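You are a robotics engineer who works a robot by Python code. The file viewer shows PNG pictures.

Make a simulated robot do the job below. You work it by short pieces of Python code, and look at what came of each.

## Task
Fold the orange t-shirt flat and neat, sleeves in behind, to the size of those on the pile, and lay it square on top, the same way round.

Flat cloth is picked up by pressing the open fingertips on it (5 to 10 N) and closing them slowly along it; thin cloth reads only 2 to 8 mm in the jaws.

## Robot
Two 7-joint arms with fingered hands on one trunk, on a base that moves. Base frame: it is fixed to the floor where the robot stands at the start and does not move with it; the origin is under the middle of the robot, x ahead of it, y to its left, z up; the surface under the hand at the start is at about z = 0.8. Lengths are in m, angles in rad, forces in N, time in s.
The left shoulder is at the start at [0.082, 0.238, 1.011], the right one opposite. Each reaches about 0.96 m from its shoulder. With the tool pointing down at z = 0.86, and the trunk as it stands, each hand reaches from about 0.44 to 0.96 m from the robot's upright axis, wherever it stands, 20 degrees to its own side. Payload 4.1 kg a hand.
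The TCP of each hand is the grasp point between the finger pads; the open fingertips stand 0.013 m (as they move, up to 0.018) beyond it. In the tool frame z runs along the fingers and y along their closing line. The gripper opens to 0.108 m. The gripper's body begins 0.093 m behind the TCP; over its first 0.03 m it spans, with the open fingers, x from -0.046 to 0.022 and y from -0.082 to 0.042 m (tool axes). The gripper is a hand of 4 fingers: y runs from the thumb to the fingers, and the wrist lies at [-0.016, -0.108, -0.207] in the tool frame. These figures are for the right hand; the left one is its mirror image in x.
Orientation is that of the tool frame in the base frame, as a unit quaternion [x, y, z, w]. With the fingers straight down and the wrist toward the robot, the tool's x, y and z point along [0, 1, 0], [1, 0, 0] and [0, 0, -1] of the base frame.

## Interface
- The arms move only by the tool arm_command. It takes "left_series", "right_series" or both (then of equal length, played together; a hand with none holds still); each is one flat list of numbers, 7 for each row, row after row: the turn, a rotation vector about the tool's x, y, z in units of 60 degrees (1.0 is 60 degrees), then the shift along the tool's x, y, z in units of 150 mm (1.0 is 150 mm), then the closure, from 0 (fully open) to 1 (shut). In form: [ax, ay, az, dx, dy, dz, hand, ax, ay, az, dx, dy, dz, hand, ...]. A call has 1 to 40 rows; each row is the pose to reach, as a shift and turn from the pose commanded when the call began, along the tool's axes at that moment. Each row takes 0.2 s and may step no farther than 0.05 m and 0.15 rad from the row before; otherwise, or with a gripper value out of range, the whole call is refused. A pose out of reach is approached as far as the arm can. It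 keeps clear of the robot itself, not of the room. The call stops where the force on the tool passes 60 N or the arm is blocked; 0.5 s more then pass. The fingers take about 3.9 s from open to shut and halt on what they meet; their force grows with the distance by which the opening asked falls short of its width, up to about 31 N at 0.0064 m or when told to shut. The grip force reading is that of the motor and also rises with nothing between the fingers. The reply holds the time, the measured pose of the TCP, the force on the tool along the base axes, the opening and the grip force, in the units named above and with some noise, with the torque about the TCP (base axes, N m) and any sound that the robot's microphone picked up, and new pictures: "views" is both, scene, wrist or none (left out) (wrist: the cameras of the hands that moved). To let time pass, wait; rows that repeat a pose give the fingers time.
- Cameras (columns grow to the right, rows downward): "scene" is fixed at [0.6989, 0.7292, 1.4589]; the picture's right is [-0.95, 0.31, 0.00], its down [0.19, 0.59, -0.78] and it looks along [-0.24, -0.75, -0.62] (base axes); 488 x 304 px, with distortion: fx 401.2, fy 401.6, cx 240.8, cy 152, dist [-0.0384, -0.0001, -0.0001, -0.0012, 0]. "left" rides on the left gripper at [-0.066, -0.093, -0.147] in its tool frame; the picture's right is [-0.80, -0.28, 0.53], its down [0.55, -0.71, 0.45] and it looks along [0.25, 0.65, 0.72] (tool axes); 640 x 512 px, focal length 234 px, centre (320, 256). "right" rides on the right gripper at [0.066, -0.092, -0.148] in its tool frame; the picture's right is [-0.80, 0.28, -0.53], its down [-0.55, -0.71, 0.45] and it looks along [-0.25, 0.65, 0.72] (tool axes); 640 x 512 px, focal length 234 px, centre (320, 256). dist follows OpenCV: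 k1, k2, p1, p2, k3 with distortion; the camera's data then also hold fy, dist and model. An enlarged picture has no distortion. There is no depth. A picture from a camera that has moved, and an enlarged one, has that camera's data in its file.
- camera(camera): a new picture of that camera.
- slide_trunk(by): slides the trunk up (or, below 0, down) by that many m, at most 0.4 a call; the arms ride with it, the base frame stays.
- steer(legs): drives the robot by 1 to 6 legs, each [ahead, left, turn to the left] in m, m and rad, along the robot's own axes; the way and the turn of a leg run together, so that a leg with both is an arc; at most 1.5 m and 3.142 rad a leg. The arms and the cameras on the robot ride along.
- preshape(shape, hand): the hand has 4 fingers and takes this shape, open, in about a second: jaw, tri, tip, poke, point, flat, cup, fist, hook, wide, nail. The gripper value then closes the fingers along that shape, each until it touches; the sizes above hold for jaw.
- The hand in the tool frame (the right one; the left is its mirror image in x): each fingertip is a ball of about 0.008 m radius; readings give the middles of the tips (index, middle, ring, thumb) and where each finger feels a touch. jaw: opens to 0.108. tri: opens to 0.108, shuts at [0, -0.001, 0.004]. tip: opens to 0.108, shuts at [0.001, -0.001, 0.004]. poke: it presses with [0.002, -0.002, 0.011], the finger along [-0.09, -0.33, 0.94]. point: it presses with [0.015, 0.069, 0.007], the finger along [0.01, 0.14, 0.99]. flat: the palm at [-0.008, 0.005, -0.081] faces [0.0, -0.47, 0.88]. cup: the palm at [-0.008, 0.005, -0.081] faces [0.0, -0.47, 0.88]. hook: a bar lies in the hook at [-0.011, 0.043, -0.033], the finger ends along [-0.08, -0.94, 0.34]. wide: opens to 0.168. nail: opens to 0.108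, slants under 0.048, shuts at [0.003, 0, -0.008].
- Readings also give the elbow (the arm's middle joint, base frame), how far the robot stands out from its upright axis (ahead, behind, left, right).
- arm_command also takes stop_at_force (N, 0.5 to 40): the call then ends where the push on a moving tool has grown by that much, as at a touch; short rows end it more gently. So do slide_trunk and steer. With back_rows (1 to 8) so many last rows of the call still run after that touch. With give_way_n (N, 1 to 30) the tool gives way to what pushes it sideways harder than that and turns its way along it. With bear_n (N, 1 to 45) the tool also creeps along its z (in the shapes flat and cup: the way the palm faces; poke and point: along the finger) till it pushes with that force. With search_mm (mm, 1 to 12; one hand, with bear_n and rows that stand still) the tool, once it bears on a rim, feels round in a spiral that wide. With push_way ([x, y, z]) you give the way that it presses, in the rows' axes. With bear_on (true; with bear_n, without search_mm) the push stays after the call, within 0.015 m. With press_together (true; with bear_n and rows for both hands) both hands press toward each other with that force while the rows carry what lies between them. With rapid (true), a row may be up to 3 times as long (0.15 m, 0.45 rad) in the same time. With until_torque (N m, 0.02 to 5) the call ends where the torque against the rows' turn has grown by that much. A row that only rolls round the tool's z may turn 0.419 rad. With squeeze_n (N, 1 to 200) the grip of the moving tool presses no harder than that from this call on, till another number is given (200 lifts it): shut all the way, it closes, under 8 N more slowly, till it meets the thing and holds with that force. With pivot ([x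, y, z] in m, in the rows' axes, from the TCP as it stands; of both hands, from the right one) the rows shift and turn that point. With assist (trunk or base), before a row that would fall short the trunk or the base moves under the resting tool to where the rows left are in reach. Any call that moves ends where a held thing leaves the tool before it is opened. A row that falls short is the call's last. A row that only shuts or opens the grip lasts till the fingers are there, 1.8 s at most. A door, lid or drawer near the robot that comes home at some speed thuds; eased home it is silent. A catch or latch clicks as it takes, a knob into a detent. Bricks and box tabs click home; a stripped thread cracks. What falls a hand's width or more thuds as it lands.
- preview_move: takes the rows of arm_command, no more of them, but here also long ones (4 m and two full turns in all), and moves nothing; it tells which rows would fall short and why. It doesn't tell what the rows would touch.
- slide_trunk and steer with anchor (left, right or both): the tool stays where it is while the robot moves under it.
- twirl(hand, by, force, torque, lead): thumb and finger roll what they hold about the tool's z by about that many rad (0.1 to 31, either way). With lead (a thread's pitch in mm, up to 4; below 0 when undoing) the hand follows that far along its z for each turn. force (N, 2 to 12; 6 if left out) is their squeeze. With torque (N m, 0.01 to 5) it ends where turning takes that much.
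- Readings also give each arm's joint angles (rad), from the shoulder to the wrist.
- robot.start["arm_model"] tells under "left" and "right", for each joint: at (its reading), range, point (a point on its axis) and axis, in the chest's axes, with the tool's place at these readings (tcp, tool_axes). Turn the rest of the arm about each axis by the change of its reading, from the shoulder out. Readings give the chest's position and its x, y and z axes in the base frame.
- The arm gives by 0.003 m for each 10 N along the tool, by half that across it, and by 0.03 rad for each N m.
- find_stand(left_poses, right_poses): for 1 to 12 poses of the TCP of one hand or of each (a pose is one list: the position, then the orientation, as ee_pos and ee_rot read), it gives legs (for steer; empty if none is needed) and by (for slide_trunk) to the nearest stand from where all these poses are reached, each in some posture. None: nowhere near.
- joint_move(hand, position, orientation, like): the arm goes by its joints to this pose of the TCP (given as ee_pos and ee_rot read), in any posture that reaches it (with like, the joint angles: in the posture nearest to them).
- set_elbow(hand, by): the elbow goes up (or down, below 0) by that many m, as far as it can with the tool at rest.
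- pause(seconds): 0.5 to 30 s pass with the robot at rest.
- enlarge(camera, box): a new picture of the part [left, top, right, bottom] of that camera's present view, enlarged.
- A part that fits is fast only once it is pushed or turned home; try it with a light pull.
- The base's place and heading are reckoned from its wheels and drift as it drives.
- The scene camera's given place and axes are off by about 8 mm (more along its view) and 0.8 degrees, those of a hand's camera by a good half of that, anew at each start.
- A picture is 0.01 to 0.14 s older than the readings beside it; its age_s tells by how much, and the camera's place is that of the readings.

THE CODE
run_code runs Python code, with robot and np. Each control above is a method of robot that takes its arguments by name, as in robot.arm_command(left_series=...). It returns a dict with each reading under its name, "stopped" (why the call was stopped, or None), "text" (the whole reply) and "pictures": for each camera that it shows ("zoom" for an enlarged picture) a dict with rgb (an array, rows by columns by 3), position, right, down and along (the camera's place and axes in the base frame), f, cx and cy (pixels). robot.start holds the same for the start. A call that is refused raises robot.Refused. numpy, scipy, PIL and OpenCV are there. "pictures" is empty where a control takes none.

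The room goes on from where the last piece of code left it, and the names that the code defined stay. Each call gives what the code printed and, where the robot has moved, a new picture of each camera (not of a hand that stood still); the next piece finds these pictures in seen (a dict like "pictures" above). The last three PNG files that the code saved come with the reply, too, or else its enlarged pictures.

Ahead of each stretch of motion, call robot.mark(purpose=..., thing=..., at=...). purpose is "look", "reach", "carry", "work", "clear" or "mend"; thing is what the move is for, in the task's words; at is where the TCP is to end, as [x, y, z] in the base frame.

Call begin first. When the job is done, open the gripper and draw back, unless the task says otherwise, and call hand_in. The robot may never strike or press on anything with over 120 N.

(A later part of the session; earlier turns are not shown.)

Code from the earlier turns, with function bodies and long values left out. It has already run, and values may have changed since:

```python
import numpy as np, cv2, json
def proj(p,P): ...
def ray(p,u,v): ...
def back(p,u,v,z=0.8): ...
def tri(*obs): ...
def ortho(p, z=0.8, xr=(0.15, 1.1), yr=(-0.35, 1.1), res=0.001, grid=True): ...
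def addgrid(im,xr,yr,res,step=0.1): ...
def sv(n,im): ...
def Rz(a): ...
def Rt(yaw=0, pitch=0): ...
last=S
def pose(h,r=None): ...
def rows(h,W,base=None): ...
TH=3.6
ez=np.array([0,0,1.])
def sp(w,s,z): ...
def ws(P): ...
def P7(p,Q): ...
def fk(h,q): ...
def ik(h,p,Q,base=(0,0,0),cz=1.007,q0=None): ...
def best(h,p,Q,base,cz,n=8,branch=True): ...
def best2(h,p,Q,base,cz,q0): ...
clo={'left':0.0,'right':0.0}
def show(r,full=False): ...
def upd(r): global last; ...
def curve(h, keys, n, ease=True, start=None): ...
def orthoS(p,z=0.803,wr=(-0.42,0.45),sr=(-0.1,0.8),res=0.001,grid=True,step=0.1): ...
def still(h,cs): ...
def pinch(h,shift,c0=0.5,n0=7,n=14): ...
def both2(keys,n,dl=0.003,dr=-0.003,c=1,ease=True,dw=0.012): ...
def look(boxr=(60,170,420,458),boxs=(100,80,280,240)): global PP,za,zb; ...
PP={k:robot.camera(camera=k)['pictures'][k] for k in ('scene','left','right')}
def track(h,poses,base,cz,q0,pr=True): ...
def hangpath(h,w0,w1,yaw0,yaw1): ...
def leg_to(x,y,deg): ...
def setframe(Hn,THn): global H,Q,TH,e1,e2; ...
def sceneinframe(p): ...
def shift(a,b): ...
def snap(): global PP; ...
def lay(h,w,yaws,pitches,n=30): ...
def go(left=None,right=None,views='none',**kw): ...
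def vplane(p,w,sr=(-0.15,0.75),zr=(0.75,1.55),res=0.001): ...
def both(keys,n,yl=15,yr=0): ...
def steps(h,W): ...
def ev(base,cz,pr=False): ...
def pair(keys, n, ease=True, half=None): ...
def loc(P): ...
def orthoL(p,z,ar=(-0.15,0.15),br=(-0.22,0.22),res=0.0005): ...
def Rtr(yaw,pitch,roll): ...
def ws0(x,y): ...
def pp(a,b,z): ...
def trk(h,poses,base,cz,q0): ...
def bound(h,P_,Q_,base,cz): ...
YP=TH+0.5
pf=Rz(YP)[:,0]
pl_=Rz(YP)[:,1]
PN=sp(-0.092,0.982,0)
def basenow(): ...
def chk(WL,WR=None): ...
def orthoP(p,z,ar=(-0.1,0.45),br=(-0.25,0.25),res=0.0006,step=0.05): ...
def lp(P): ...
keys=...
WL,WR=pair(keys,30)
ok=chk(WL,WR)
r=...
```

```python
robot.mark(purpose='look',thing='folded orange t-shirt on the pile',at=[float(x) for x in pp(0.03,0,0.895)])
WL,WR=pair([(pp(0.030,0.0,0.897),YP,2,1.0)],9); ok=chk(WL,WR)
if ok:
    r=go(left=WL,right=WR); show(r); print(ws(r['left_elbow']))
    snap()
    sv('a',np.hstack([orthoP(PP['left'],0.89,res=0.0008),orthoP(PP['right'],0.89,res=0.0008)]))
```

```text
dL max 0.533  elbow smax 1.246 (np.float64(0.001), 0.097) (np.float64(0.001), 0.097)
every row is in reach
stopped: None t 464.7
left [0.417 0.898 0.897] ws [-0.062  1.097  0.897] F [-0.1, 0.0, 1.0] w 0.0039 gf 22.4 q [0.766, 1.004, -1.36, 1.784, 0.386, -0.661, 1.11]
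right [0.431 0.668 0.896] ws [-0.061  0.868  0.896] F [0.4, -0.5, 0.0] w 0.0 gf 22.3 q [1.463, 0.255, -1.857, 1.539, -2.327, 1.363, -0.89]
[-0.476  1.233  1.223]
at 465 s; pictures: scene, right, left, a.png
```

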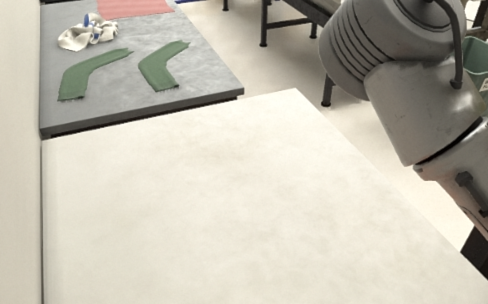

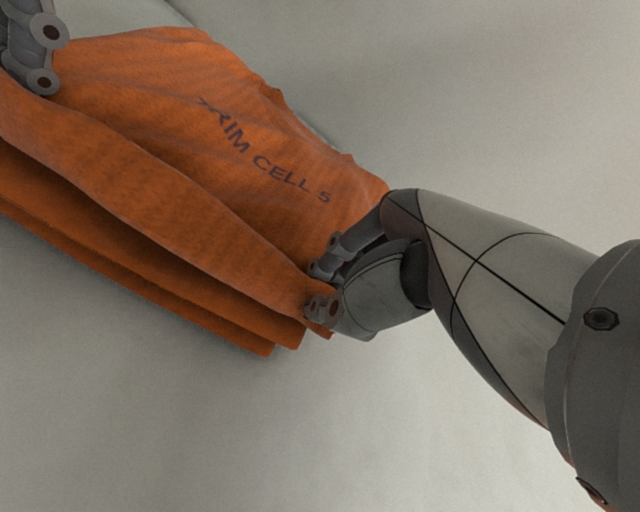

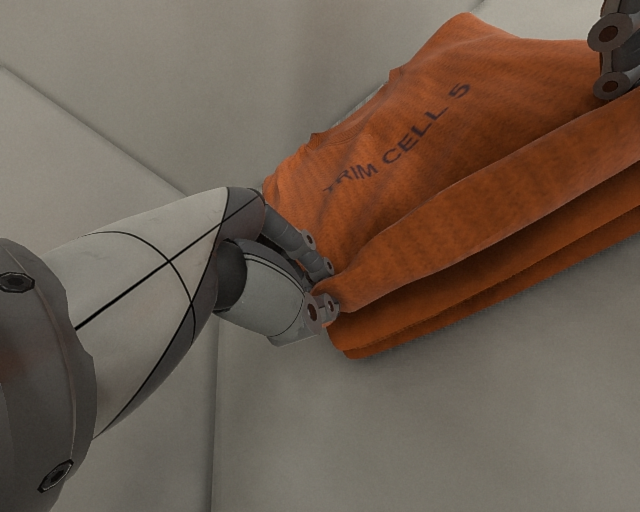

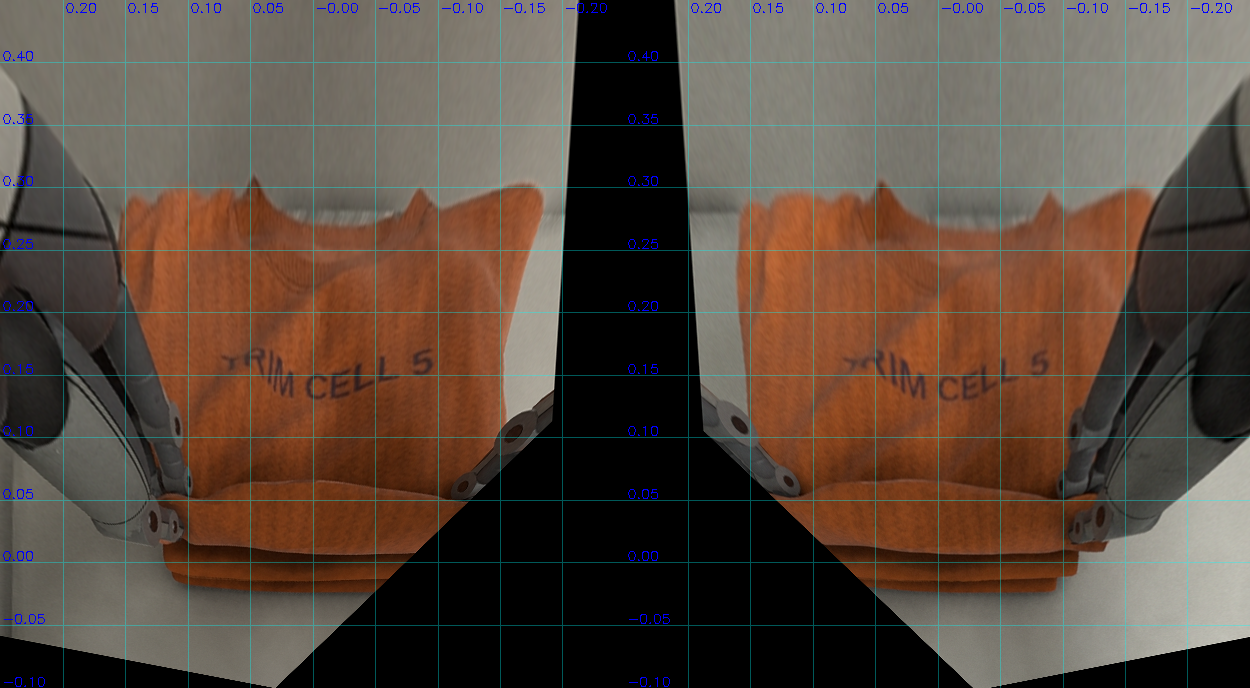

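```python
snap()
def planeimg(p,z,ar,br,res):
    a=np.arange(ar[1],ar[0],-res); b=np.arange(br[1],br[0],-res)
    A,B=np.meshgrid(a,b,indexing='ij')
    X=PN+A[...,None]*pf+B[...,None]*pl_+z*ez
    uv=proj(p,X).astype(np.float32)
    return cv2.remap(p['rgb'],uv[...,0],uv[...,1],cv2.INTER_CUBIC)
ZL=robot.enlarge(camera='left',box=[240,0,640,320])['pictures']['zoom']
ZR=robot.enlarge(camera='right',box=[10,10,410,330])['pictures']['zoom']
sv('a',cv2.resize(ZL['rgb'],None,fx=1.7,fy=1.7,interpolation=cv2.INTER_CUBIC)); sv('b',cv2.resize(ZR['rgb'],None,fx=1.7,fy=1.7,interpolation=cv2.INTER_CUBIC))
pL,pR=PP['left'],PP['right']
for n,(l,r_) in dict(tipL=((313,134),(277,88)),tipR=((393,69),(350,155)),five=((460,90),(324,196)),C=((393,153),(262,162)),T=((329,187),(204,103))).items():
    X,e=tri((pL,*l),(pR,*r_)); print(n,lp(X),np.round(e,4))
show(last)
```

```text
tipL [0.291 0.045 0.894] [0. 0.]
tipR [ 0.298 -0.09   0.888] [0.001 0.001]
five [ 0.143 -0.079  0.901] [0. 0.]
C [ 0.146 -0.008  0.886] [0.001 0.001]
T [0.153 0.064 0.895] [0.001 0.001]
stopped: None t 464.7
left [0.417 0.898 0.897] ws [-0.062  1.097  0.897] F [-0.1, 0.0, 1.0] w 0.0039 gf 22.4 q [0.766, 1.004, -1.36, 1.784, 0.386, -0.661, 1.11]
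right [0.431 0.668 0.896] ws [-0.061  0.868  0.896] F [0.4, -0.5, 0.0] w 0.0 gf 22.3 q [1.463, 0.255, -1.857, 1.539, -2.327, 1.363, -0.89]
at 468 s; pictures: a.png, b.png
```

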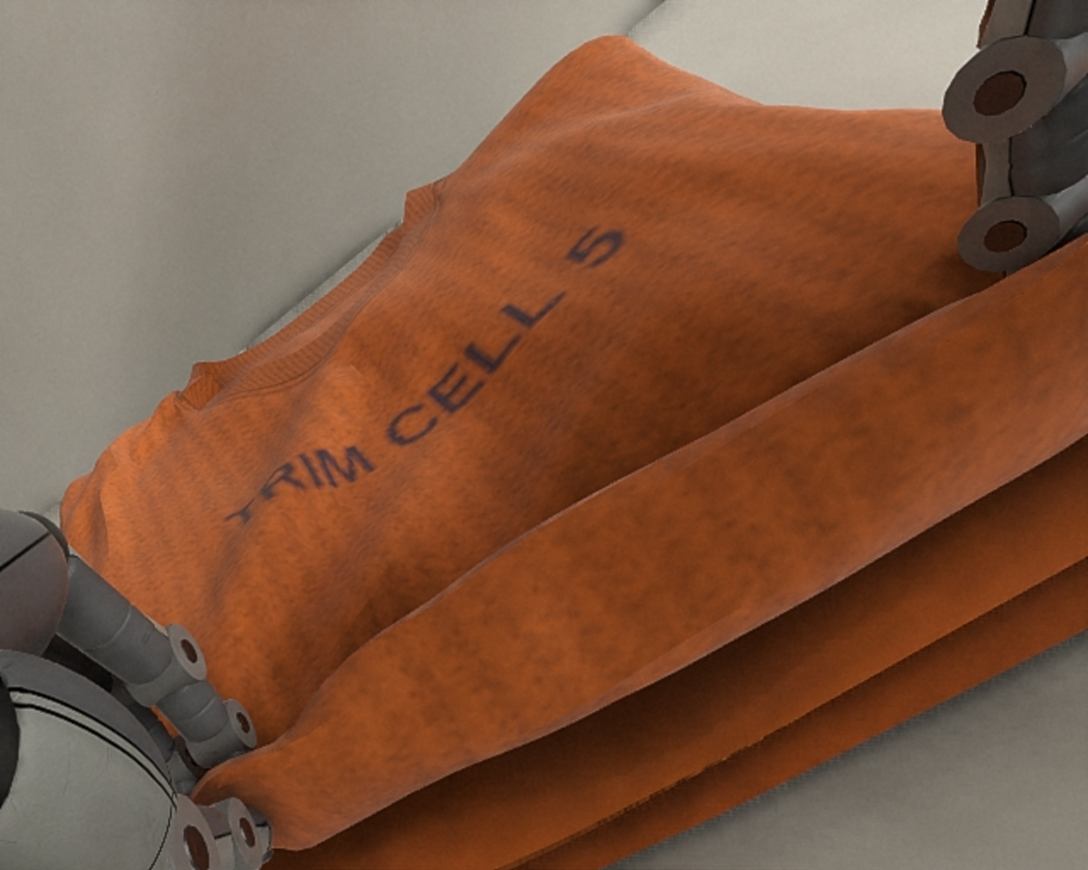

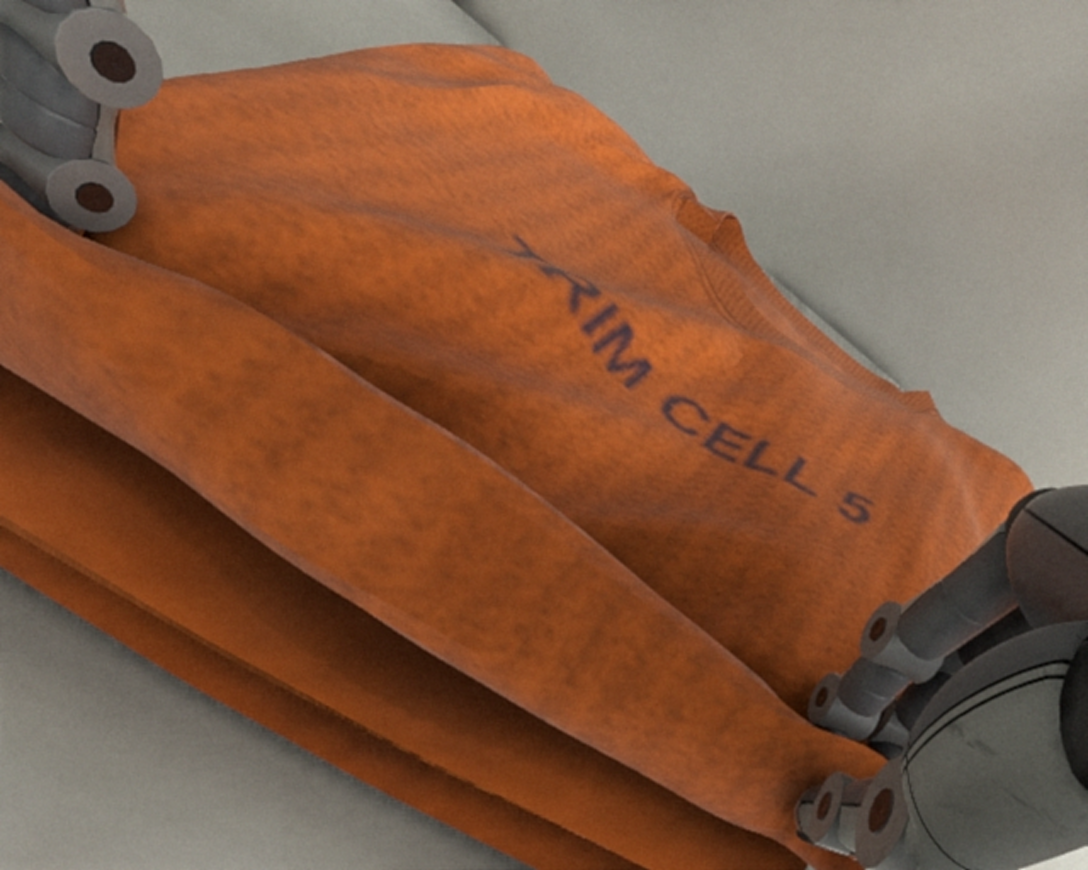

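```python
robot.mark(purpose='clear',thing='folded orange t-shirt on the pile',at=[float(x) for x in pp(0.14,0,1.08)])
pl,Ql=pose('left');pr,Qr=pose('right')
WL=[(pl-pf*0.003*i+ez*0.0006*i,Ql,1-0.05*i) for i in range(1,8)]
WR=[(pr-pf*0.003*i+ez*0.0006*i,Qr,1-0.05*i) for i in range(1,8)]
cl=dict(clo); clo['left']=clo['right']=0.65
WL+=curve('left',[(pp(-0.008,0.114,0.915),Rt(YP,2),0.6,0.2),(pp(0.0,0.112,0.97),Rt(YP,0),0.5,0.48),(pp(0.15,0.135,1.07),Rt(YP+5,-14),0.3,1)],15,start=WL[-1][:2])
WR+=curve('right',[(pp(-0.008,-0.116,0.915),Rt(YP,2),0.6,0.2),(pp(0.0,-0.125,0.97),Rt(YP,0),0.5,0.48),(pp(0.15,-0.215,1.07),Rt(YP,-14),0.3,1)],15,start=WR[-1][:2])
clo.update(cl)
ok=chk(WL,WR)
if ok:
    r=go(left=WL,right=WR); show(r); print(ws(r['left_elbow']))
    snap()
    sv('a',np.hstack([orthoP(PP['left'],0.885,res=0.0008),orthoP(PP['right'],0.885,res=0.0008)]))
```

```text
dL max 0.624  elbow smax 1.263 (np.float64(0.028), 0.041) (np.float64(0.032), 0.039)
every row is in reach
stopped: None t 473.6
left [0.536 0.923 1.069] ws [0.057 1.117 1.069] F [-1.2, -1.2, 1.7] w 0.0753 gf 0.1 q [1.325, 0.864, -1.401, 1.478, 1.29, -1.031, 0.681]
right [0.557 0.575 1.069] ws [0.06  0.768 1.069] F [-0.5, 0.0, 1.2] w 0.0776 gf 0.0 q [1.609, 0.819, -1.698, 1.602, -1.831, 1.161, -1.555]
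[-0.335  1.195  1.355]
at 474 s; pictures: scene, right, left, a.png
```

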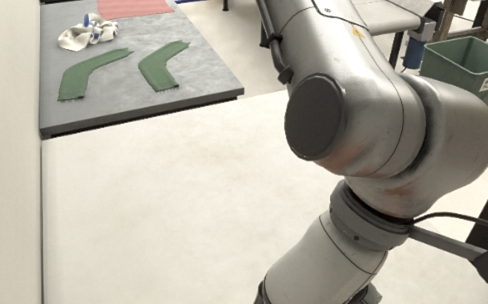

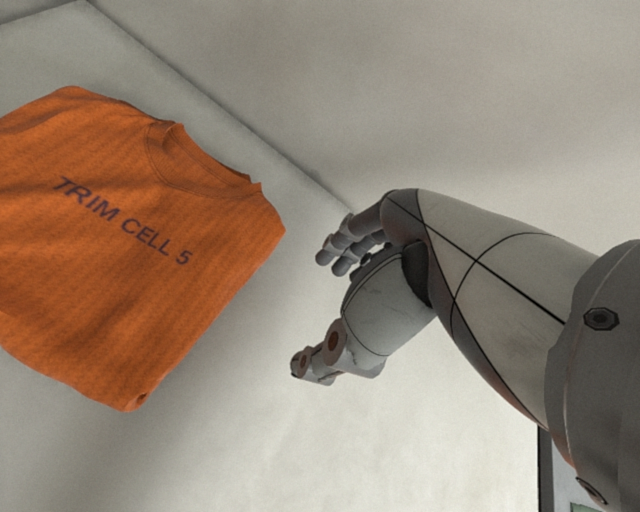

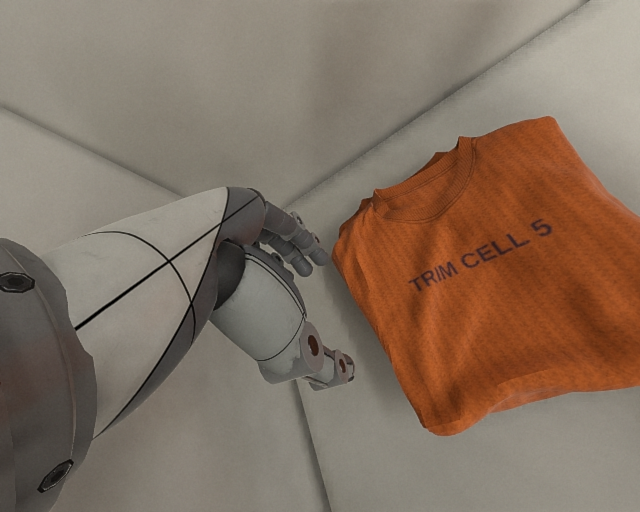

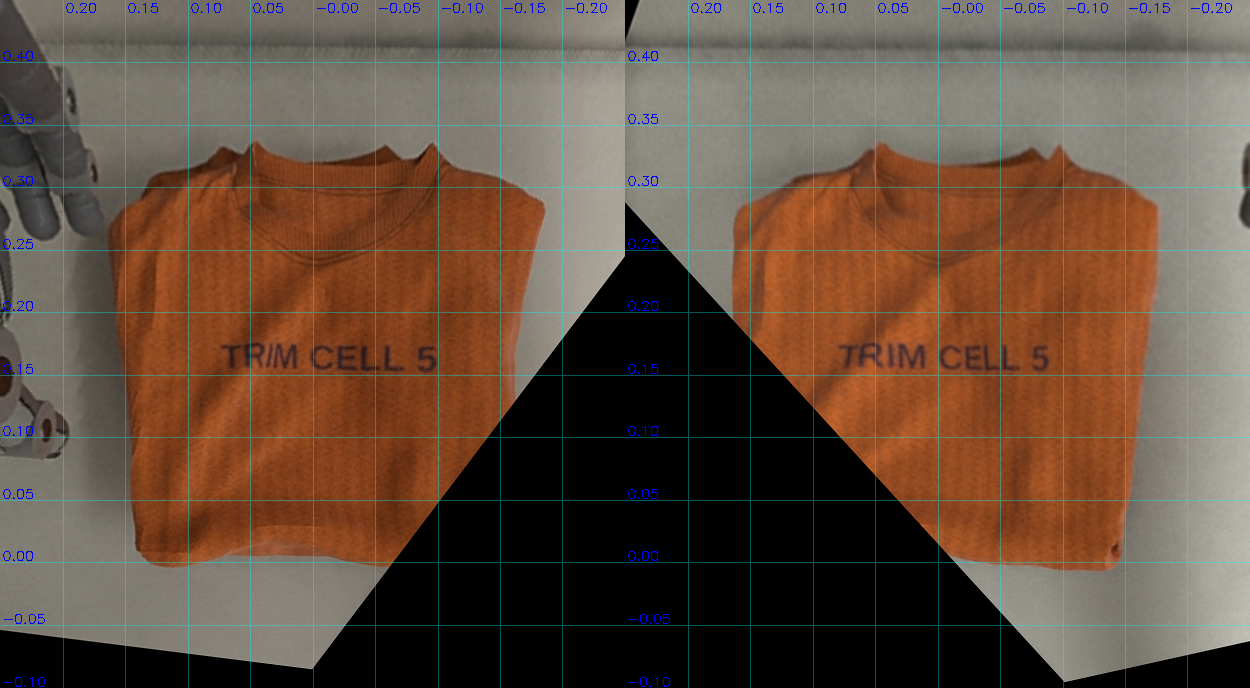

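```python
ZL=robot.enlarge(camera='left',box=[300,100,640,440])['pictures']['zoom']
ZR=robot.enlarge(camera='right',box=[0,70,350,420])['pictures']['zoom']
sv('a',cv2.resize(ZL['rgb'],None,fx=1.9,fy=1.9,interpolation=cv2.INTER_CUBIC)); sv('b',cv2.resize(ZR['rgb'],None,fx=1.9,fy=1.9,interpolation=cv2.INTER_CUBIC))
def sweep(p1,p2,ar=(-0.03,0.37),br=(-0.2,0.2),res=0.001,zs=np.arange(0.85,0.935,0.002),win=7):
    def feat(im):
        g=im[...,0].astype(np.float32)+im[...,1]; g=cv2.GaussianBlur(g,(0,0),1.0)-cv2.GaussianBlur(g,(0,0),4); return g
    S=[]
    for z in zs:
        f1=feat(planeimg(p1,z,ar,br,res)); f2=feat(planeimg(p2,z,ar,br,res))
        G=lambda x:cv2.GaussianBlur(x,(0,0),win)
        S.append(G(f1*f2)/np.sqrt(G(f1*f1)*G(f2*f2)+1e-6))
    S=np.array(S); return zs[S.argmax(0)],S.max(0)
Z,Cq=sweep(ZL,ZR)
im=cv2.applyColorMap(np.clip((Z-0.85)/0.08*255,0,255).astype(np.uint8),cv2.COLORMAP_JET)[...,::-1].copy(); im[Cq<0.35]=0
sv('c',cv2.resize(addgrid(im,(-0.03,0.37),(-0.2,0.2),0.001,0.05),None,fx=2,fy=2))
for a in (0.28,0.24,0.2,0.16,0.12,0.08,0.04):
    i=int((0.37-a)/0.001); print(a,[('%.3f'%Z[i,int((0.2-b)/0.001)] if Cq[i,int((0.2-b)/0.001)]>0.35 else '  -  ') for b in (0.15,0.12,0.09,0.06,0.03,0,-0.03,-0.06,-0.09,-0.12,-0.15)])
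print(lp(ZL['position']),lp(ZR['position']))
```

```text
0.28 ['0.894', '0.900', '0.892', '0.890', '0.884', '0.882', '0.880', '0.882', '0.890', '0.898', '0.902']
0.24 ['  -  ', '0.904', '0.892', '0.888', '0.886', '0.888', '0.894', '0.894', '0.900', '0.902', '0.900']
0.2 ['0.860', '0.904', '0.894', '0.888', '0.890', '0.886', '0.890', '0.896', '0.898', '0.904', '0.862']
0.16 ['  -  ', '0.854', '0.896', '0.896', '  -  ', '0.880', '0.884', '0.894', '0.900', '0.906', '0.866']
0.12 ['  -  ', '  -  ', '  -  ', '0.888', '0.884', '0.878', '0.880', '0.894', '0.902', '0.884', '  -  ']
0.08 ['  -  ', '  -  ', '  -  ', '  -  ', '0.880', '0.878', '0.880', '0.888', '0.898', '0.856', '  -  ']
0.04 ['  -  ', '  -  ', '  -  ', '  -  ', '  -  ', '  -  ', '0.888', '0.890', '  -  ', '  -  ', '  -  ']
[0.104 0.062 1.234] [ 0.096 -0.151  1.233]
at 474 s; pictures: a.png, b.png, c.png
```

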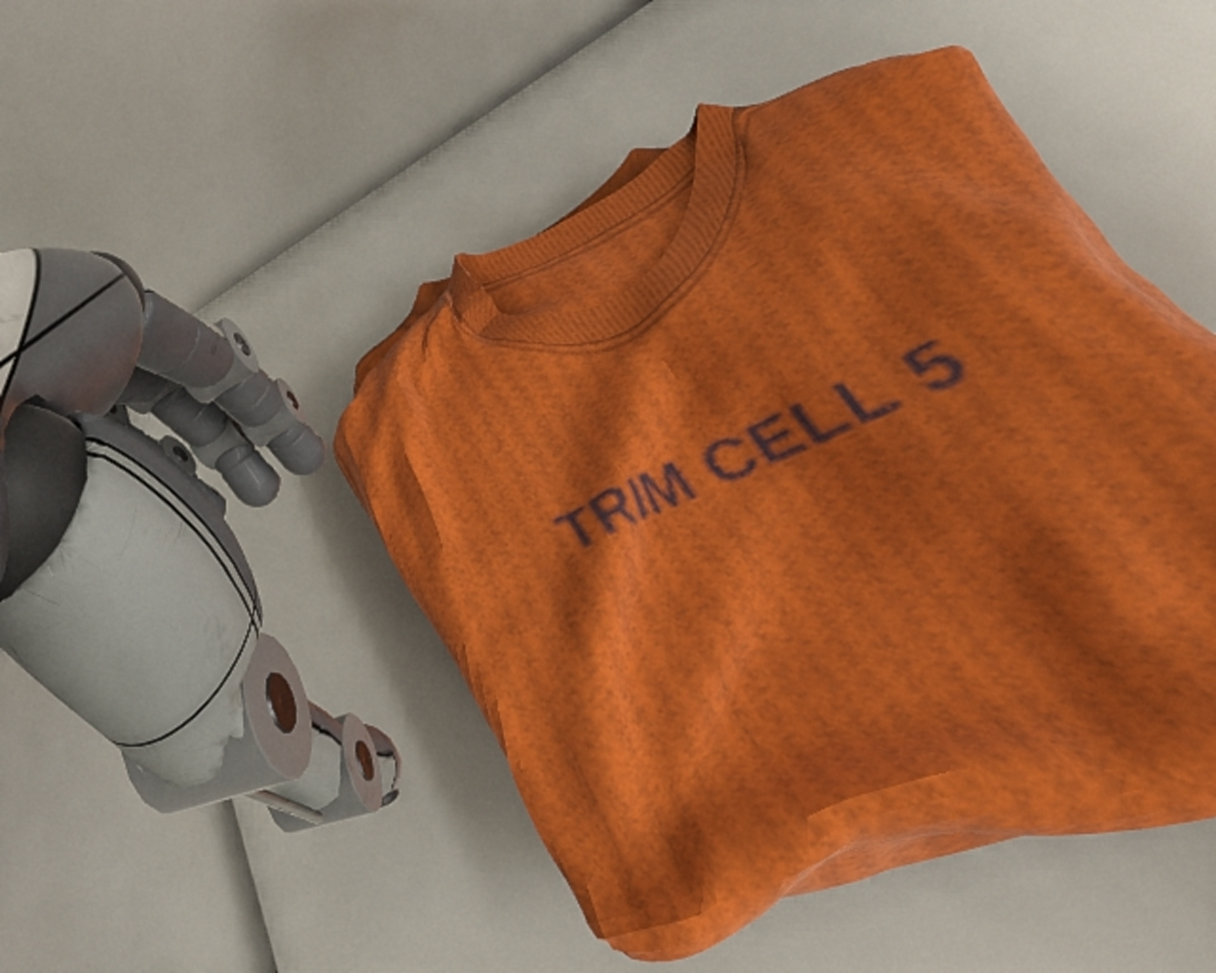

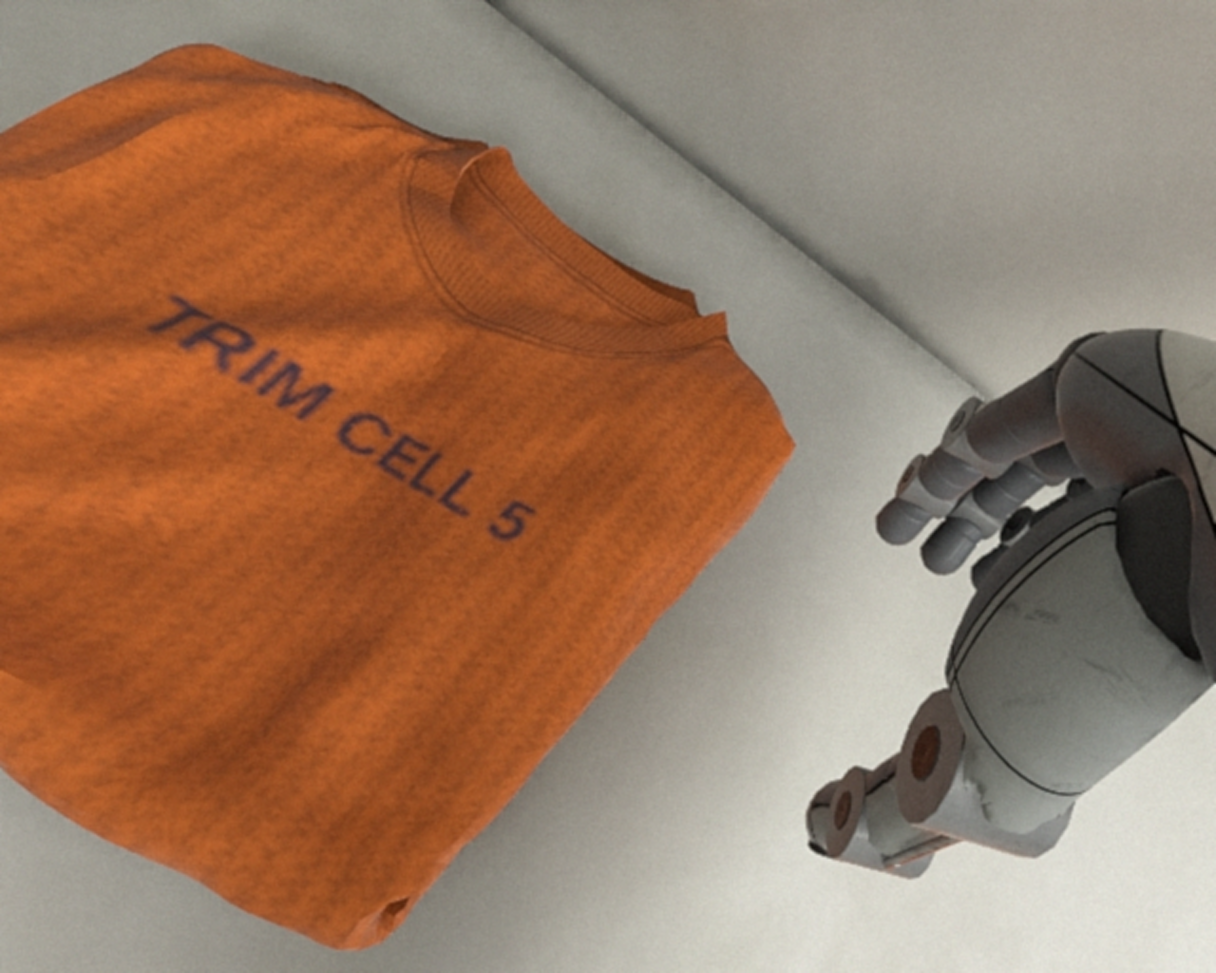

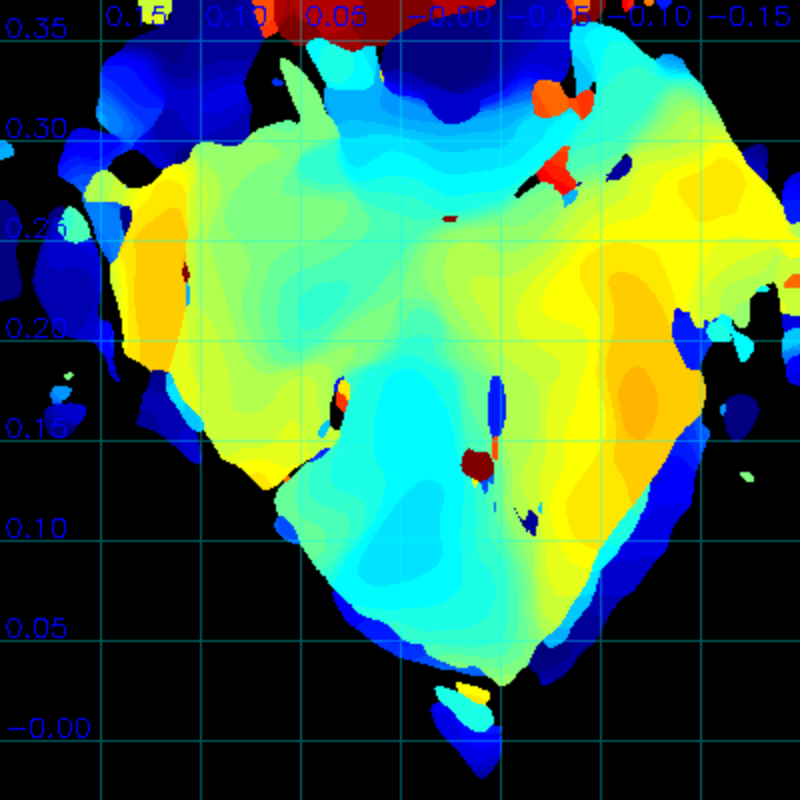

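```python
PN=PN+pl_*0.003
robot.mark(purpose='reach',thing='side folds of the orange t-shirt on the pile',at=[float(x) for x in pp(0.205,0.0,0.895)])
r=upd(robot.slide_trunk(by=-0.10)); show(r); print(ws(r['left_elbow']))
QLt=Rt(YP+4,4); QRt=Rt(YP-4,4)
WL=curve('left',[(pp(0.19,0.185,0.945),Rt(YP+4,-2),0.05,0.6),(pp(0.200,0.192,0.897),QLt,0.0,1.0)],9)
WR=curve('right',[(pp(0.19,-0.215,0.945),Rt(YP-3,-2),0.05,0.6),(pp(0.206,-0.208,0.900),QRt,0.0,1.0)],9)
ok=chk(WL,WR)
if ok:
    r=go(left=WL,right=WR); show(r); print(ws(r['left_elbow']))
    for h in ('left','right'):
        p_,Q_=pose(h); print(h,np.array([lp(p_+Q_@np.array(t)) for t in r[h+'_fingertips']]))
```

```text
stopped: None t 475.4
left [0.535 0.923 0.971] ws [0.057 1.117 0.971] F [-0.5, 0.1, 1.2] w 0.0753 gf 0.2 q [1.333, 0.867, -1.41, 1.478, 1.299, -1.03, 0.679]
right [0.557 0.575 0.97 ] ws [0.06  0.768 0.97 ] F [1.7, -0.2, 1.4] w 0.0776 gf 0.1 q [1.614, 0.82, -1.702, 1.602, -1.826, 1.159, -1.557]
[-0.335  1.195  1.257]
dL max 0.646  elbow smax 1.202 (np.float64(0.017), 0.049) (np.float64(0.015), 0.05)
every row is in reach
stopped: None t 478.4
left [0.581 0.988 0.896] ws [0.106 1.179 0.896] F [-0.4, 0.1, -0.2] w 0.1075 gf 0.1 q [1.126, 0.822, -1.374, 1.285, 0.983, -0.604, 0.688]
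right [0.612 0.589 0.899] ws [0.116 0.778 0.899] F [1.1, -0.5, 1.0] w 0.1047 gf 0.1 q [1.552, 0.654, -1.801, 1.522, -2.227, 1.19, -1.222]
[-0.354  1.195  1.185]
left [[0.261 0.187 0.897]
 [0.26  0.206 0.896]
 [0.26  0.222 0.899]
 [0.139 0.195 0.89 ]]
right [[ 0.262 -0.204  0.897]
 [ 0.266 -0.223  0.899]
 [ 0.265 -0.24   0.902]
 [ 0.145 -0.211  0.893]]
at 478 s; pictures: scene, right, left
```

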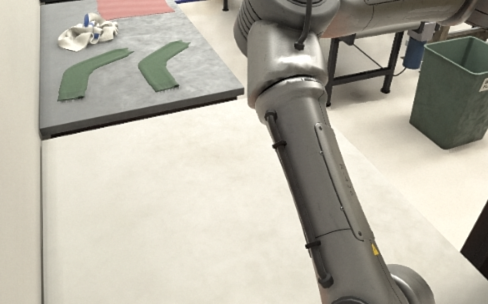

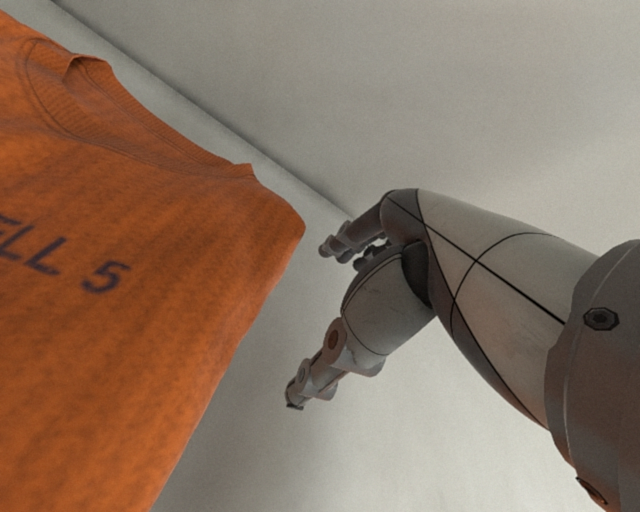

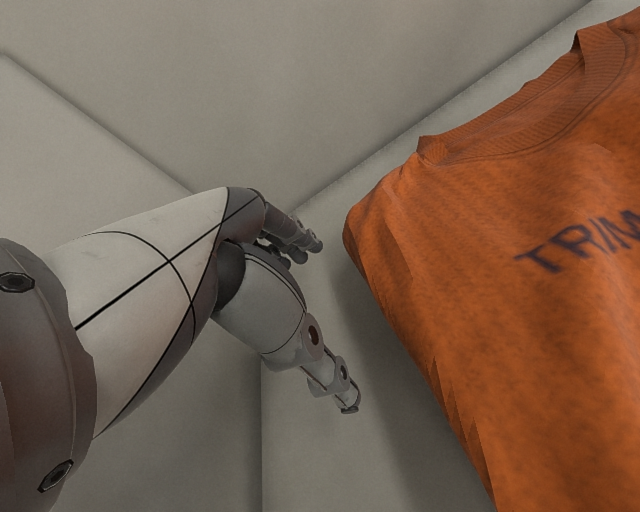

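```python
snap()
im0=np.hstack([orthoP(PP['left'],0.89,ar=(0.05,0.37),br=(0.0,0.22),res=0.0005,step=0.02),orthoP(PP['right'],0.89,ar=(0.05,0.37),br=(-0.22,0.0),res=0.0005,step=0.02)])
sv('a',im0)
robot.mark(purpose='work',thing='side folds of the orange t-shirt, tuck in to the width of the pile',at=[float(x) for x in pp(0.203,0.0,0.879)])
WL=curve('left',[(pp(0.200,0.175,0.894),QLt,0.0,0.3),(pp(0.200,0.156,0.883),QLt,0.0,0.68),(pp(0.200,0.139,0.879),QLt,0.0,1.0)],11)
WR=curve('right',[(pp(0.206,-0.188,0.897),QRt,0.0,0.3),(pp(0.206,-0.163,0.884),QRt,0.0,0.68),(pp(0.206,-0.142,0.879),QRt,0.0,1.0)],11)
r=go(left=WL,right=WR,stop_at_force=8); show(r)
```

```text
stopped: None t 481.8
left [0.585 0.935 0.88 ] ws [0.107 1.126 0.88 ] F [-0.9, 1.3, 1.3] w 0.1075 gf 0.0 q [1.08, 0.77, -1.346, 1.351, 0.81, -0.668, 0.838]
right [0.608 0.655 0.879] ws [0.116 0.845 0.879] F [0.7, -3.3, 0.3] w 0.105 gf 0.0 q [1.525, 0.478, -1.77, 1.312, -2.211, 1.192, -1.26]
at 482 s; pictures: scene, right, left, a.png
```

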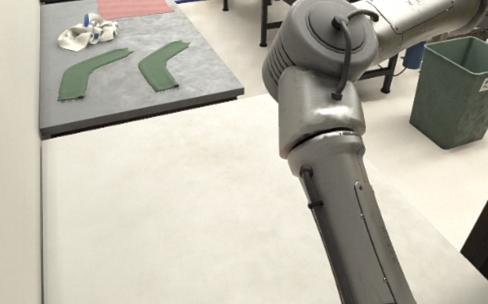

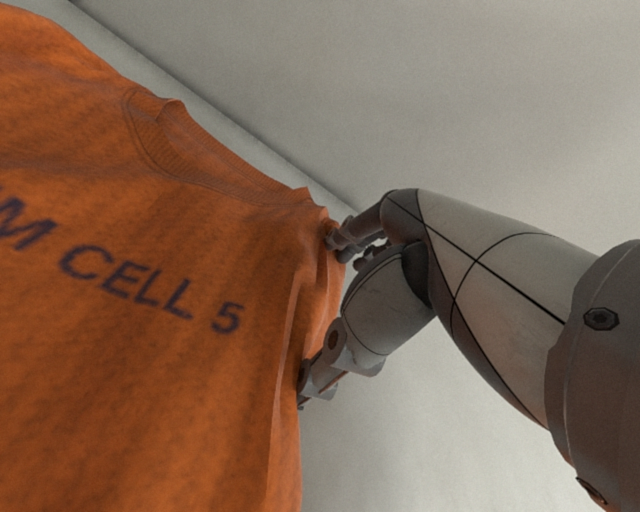

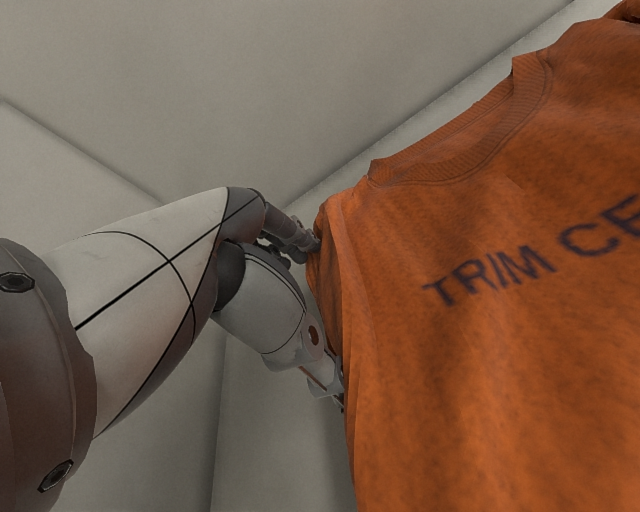

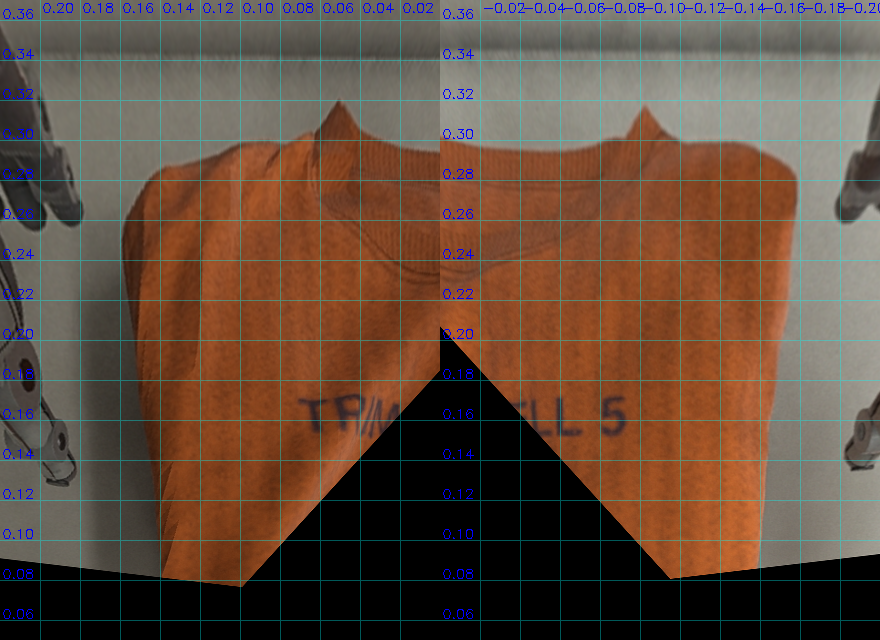

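```python
robot.mark(purpose='clear',thing='folded orange t-shirt on the pile',at=[float(x) for x in pp(0.16,0,1.09)])
WL=curve('left',[(pp(0.200,0.182,0.882),QLt,0.0,0.25),(pp(0.19,0.188,0.96),Rt(YP+4,-2),0.0,0.55),(pp(0.17,0.15,1.09),Rt(YP+5,-16),0.0,1.0)],16)
WR=curve('right',[(pp(0.206,-0.192,0.882),QRt,0.0,0.25),(pp(0.195,-0.205,0.96),Rt(YP-3,-2),0.0,0.55),(pp(0.17,-0.17,1.09),Rt(YP,-16),0.0,1.0)],16)
ok=chk(WL,WR)
def report():
    global ZL,ZR,Z,Cq
    snap()
    sv('a',np.hstack([orthoP(PP['left'],0.89,ar=(-0.05,0.4),br=(-0.22,0.22),res=0.0007),orthoP(PP['right'],0.89,ar=(-0.05,0.4),br=(-0.22,0.22),res=0.0007)]))
    Z,Cq=sweep(PP['left'],PP['right'])
    im=cv2.applyColorMap(np.clip((Z-0.85)/0.08*255,0,255).astype(np.uint8),cv2.COLORMAP_JET)[...,::-1].copy(); im[Cq<0.3]=0
    sv('c',cv2.resize(addgrid(im,(-0.03,0.37),(-0.2,0.2),0.001,0.05),None,fx=2,fy=2))
    for a in (0.28,0.24,0.2,0.16,0.12,0.08,0.04):
        i=int((0.37-a)/0.001); print(a,[('%.3f'%Z[i,int((0.2-b)/0.001)] if Cq[i,int((0.2-b)/0.001)]>0.3 else '  -  ') for b in (0.135,0.12,0.09,0.06,0.03,0,-0.03,-0.06,-0.09,-0.12,-0.135)])
    print(lp(PP['left']['position']),lp(PP['right']['position']))
if ok:
    r=go(left=WL,right=WR); show(r); print(ws(r['left_elbow'])); report()
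```

```text
dL max 0.651  elbow smax 1.203 (np.float64(0.026), 0.042) (np.float64(0.027), 0.042)
every row is in reach
stopped: None t 485.6
left [0.553 0.944 1.09 ] ws [0.076 1.137 1.09 ] F [-1.8, -2.3, 0.7] w 0.1056 gf 0.1 q [1.496, 0.869, -1.33, 1.339, 1.503, -1.21, 0.51]
right [0.573 0.624 1.09 ] ws [0.079 0.816 1.09 ] F [1.1, 0.1, -0.2] w 0.1053 gf 0.1 q [1.744, 0.777, -1.59, 1.41, -1.618, 1.326, -1.766]
[-0.322  1.182  1.317]
0.28 ['0.864', '0.906', '0.896', '0.890', '0.888', '0.886', '0.882', '0.878', '0.890', '0.896', '0.896']
0.24 ['0.876', '0.912', '0.896', '0.892', '0.890', '0.892', '0.894', '0.896', '0.904', '0.902', '0.904']
0.2 ['0.922', '0.912', '0.898', '0.890', '0.892', '0.890', '0.894', '0.898', '0.900', '0.908', '0.906']
0.16 ['0.910', '0.912', '0.898', '0.898', '  -  ', '0.882', '0.884', '0.898', '0.902', '0.910', '0.906']
0.12 ['  -  ', '0.856', '0.906', '0.892', '0.888', '0.882', '0.882', '0.896', '0.904', '0.854', '0.854']
0.08 ['  -  ', '  -  ', '  -  ', '0.894', '0.884', '0.882', '0.884', '0.890', '0.878', '  -  ', '  -  ']
0.04 ['  -  ', '  -  ', '  -  ', '  -  ', '0.908', '0.908', '0.892', '0.868', '  -  ', '  -  ', '  -  ']
[0.126 0.082 1.257] [ 0.121 -0.105  1.256]
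at 486 s; pictures: scene, right, left, a.png, c.png
```

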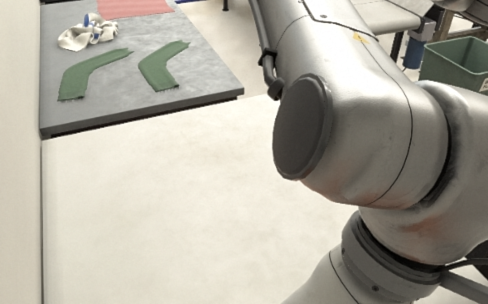

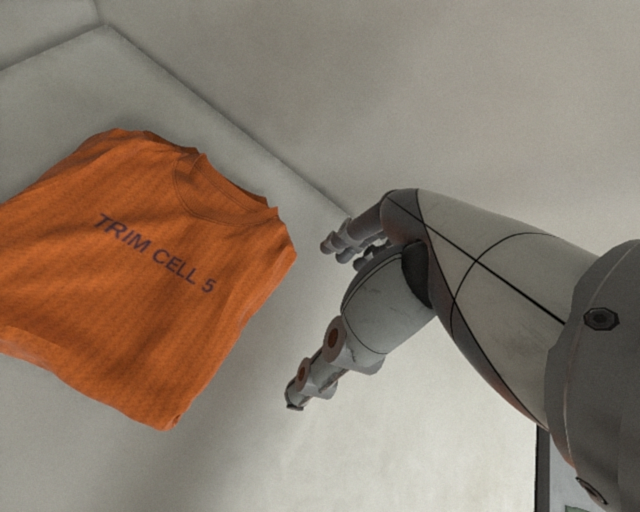

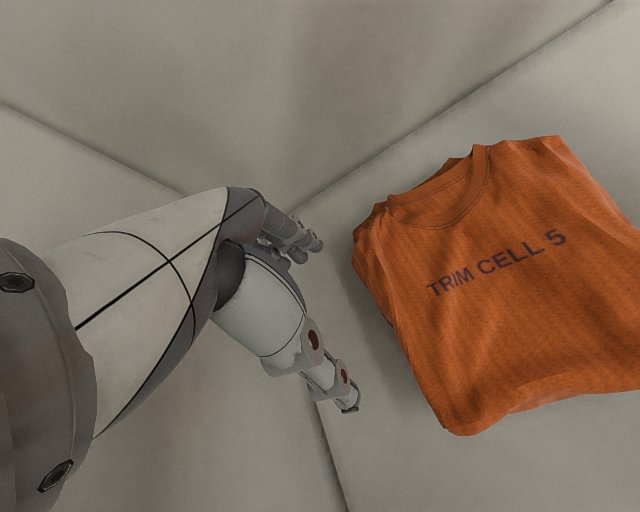

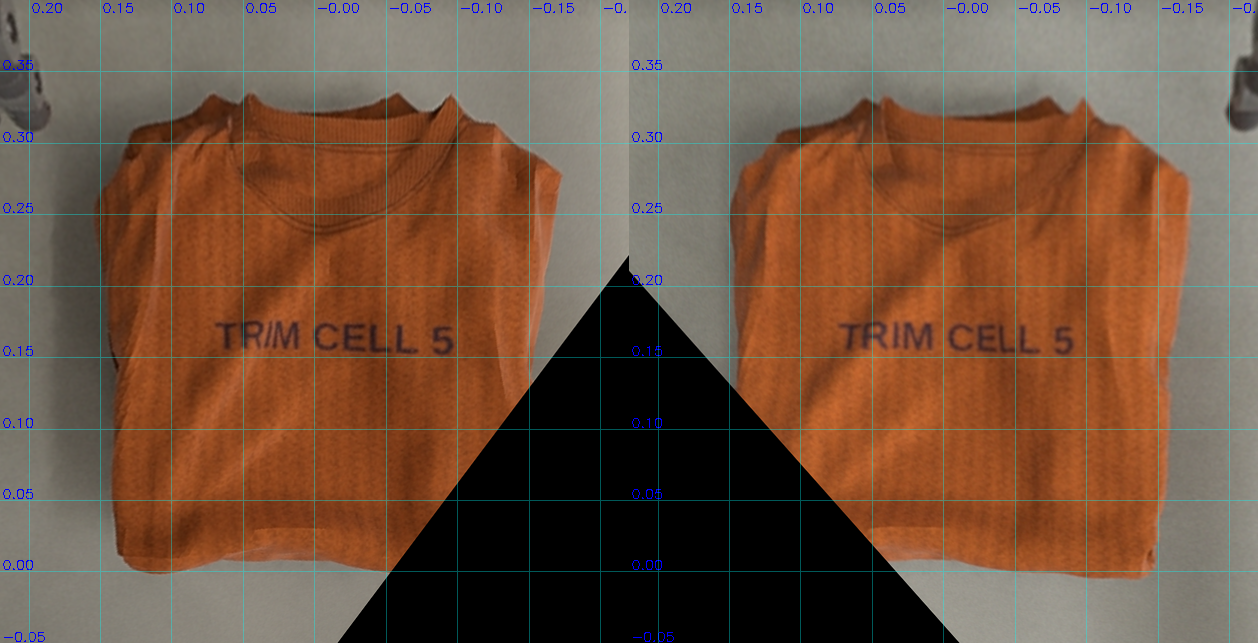

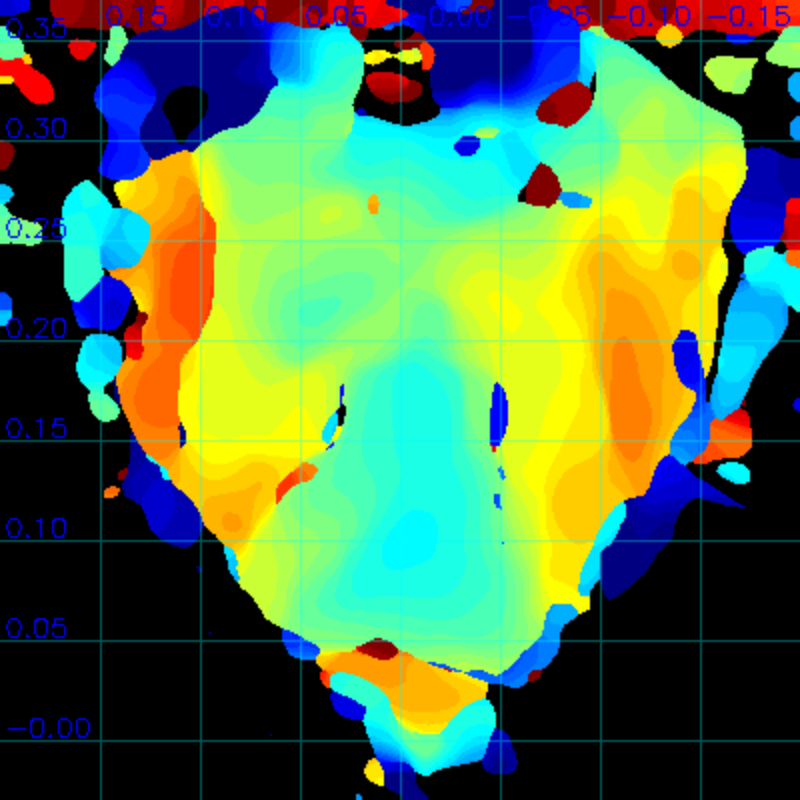

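```python
robot.mark(purpose='look',thing='right side of the folded orange t-shirt',at=[float(x) for x in pp(0.13,-0.32,0.87)])
WR=curve('right',[(pp(0.15,-0.29,1.0),Rt(YP+25,8),0.0,0.5),(pp(0.13,-0.32,0.87),Rt(YP+48,28),0.0,1.0)],14)
print(steps('right',WR)); pv=robot.preview_move(right_series=rows('right',WR)); print(pv['text'][:300])
if pv['text'].startswith('every'):
    r=go(right=WR); show(r); snap()
    cs=np.array([pp(a,-0.15,z) for a in (-0.02,0.35) for z in (0.8,0.93)]); uv=proj(PP['right'],cs); print(uv)
    lo=np.clip(uv.min(0)-10,0,[640,512]);hi=np.clip(uv.max(0)+10,0,[640,512])
    zr_=robot.enlarge(camera='right',box=[int(lo[0]),int(lo[1]),int(hi[0]),int(hi[1])])['pictures']['zoom']; sv('a',cv2.resize(zr_['rgb'],None,fx=1.8,fy=1.8,interpolation=cv2.INTER_CUBIC))
    def sideview(p,b,ar=(-0.04,0.38),zr=(0.79,0.95),res=0.0004):
        zz=np.arange(zr[1],zr[0],-res); aa=np.arange(ar[1],ar[0],-res)
        A,B=np.meshgrid(zz,aa,indexing='ij')
        X=PN+B[...,None]*pf+b*pl_+A[...,None]*ez
        uv=proj(p,X).astype(np.float32)
        return addgrid(cv2.remap(p['rgb'],uv[...,0],uv[...,1],cv2.INTER_CUBIC),zr,ar,res,0.02)
    sv('b',sideview(zr_,-0.145))
```

```text
(np.float64(0.025), 0.107)
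every row is in reach
right fingertips at the last pose, as now bent (base frame): [[0.571, 0.521, 0.895], [0.586, 0.51, 0.895], [0.6, 0.498, 0.899], [0.517, 0.426, 0.839]]
stopped: None t 489.8
left [0.553 0.943 1.09 ] ws [0.076 1.136 1.09 ] F [-1.2, -0.7, 2.3] w 0.1056 gf 0.0 q [1.499, 0.867, -1.335, 1.33, 1.508, -1.208, 0.504]
right [0.544 0.473 0.87 ] ws [0.042 0.667 0.87 ] F [0.7, -0.7, 0.2] w 0.1053 gf 0.0 q [0.367, 1.075, -0.717, 2.023, -2.864, 0.504, -2.3]
[[ 19.389 190.495]
 [ 63.278  -1.318]
 [318.938 257.384]
 [362.267 205.446]]
at 490 s; pictures: scene, right, a.png, b.png
```

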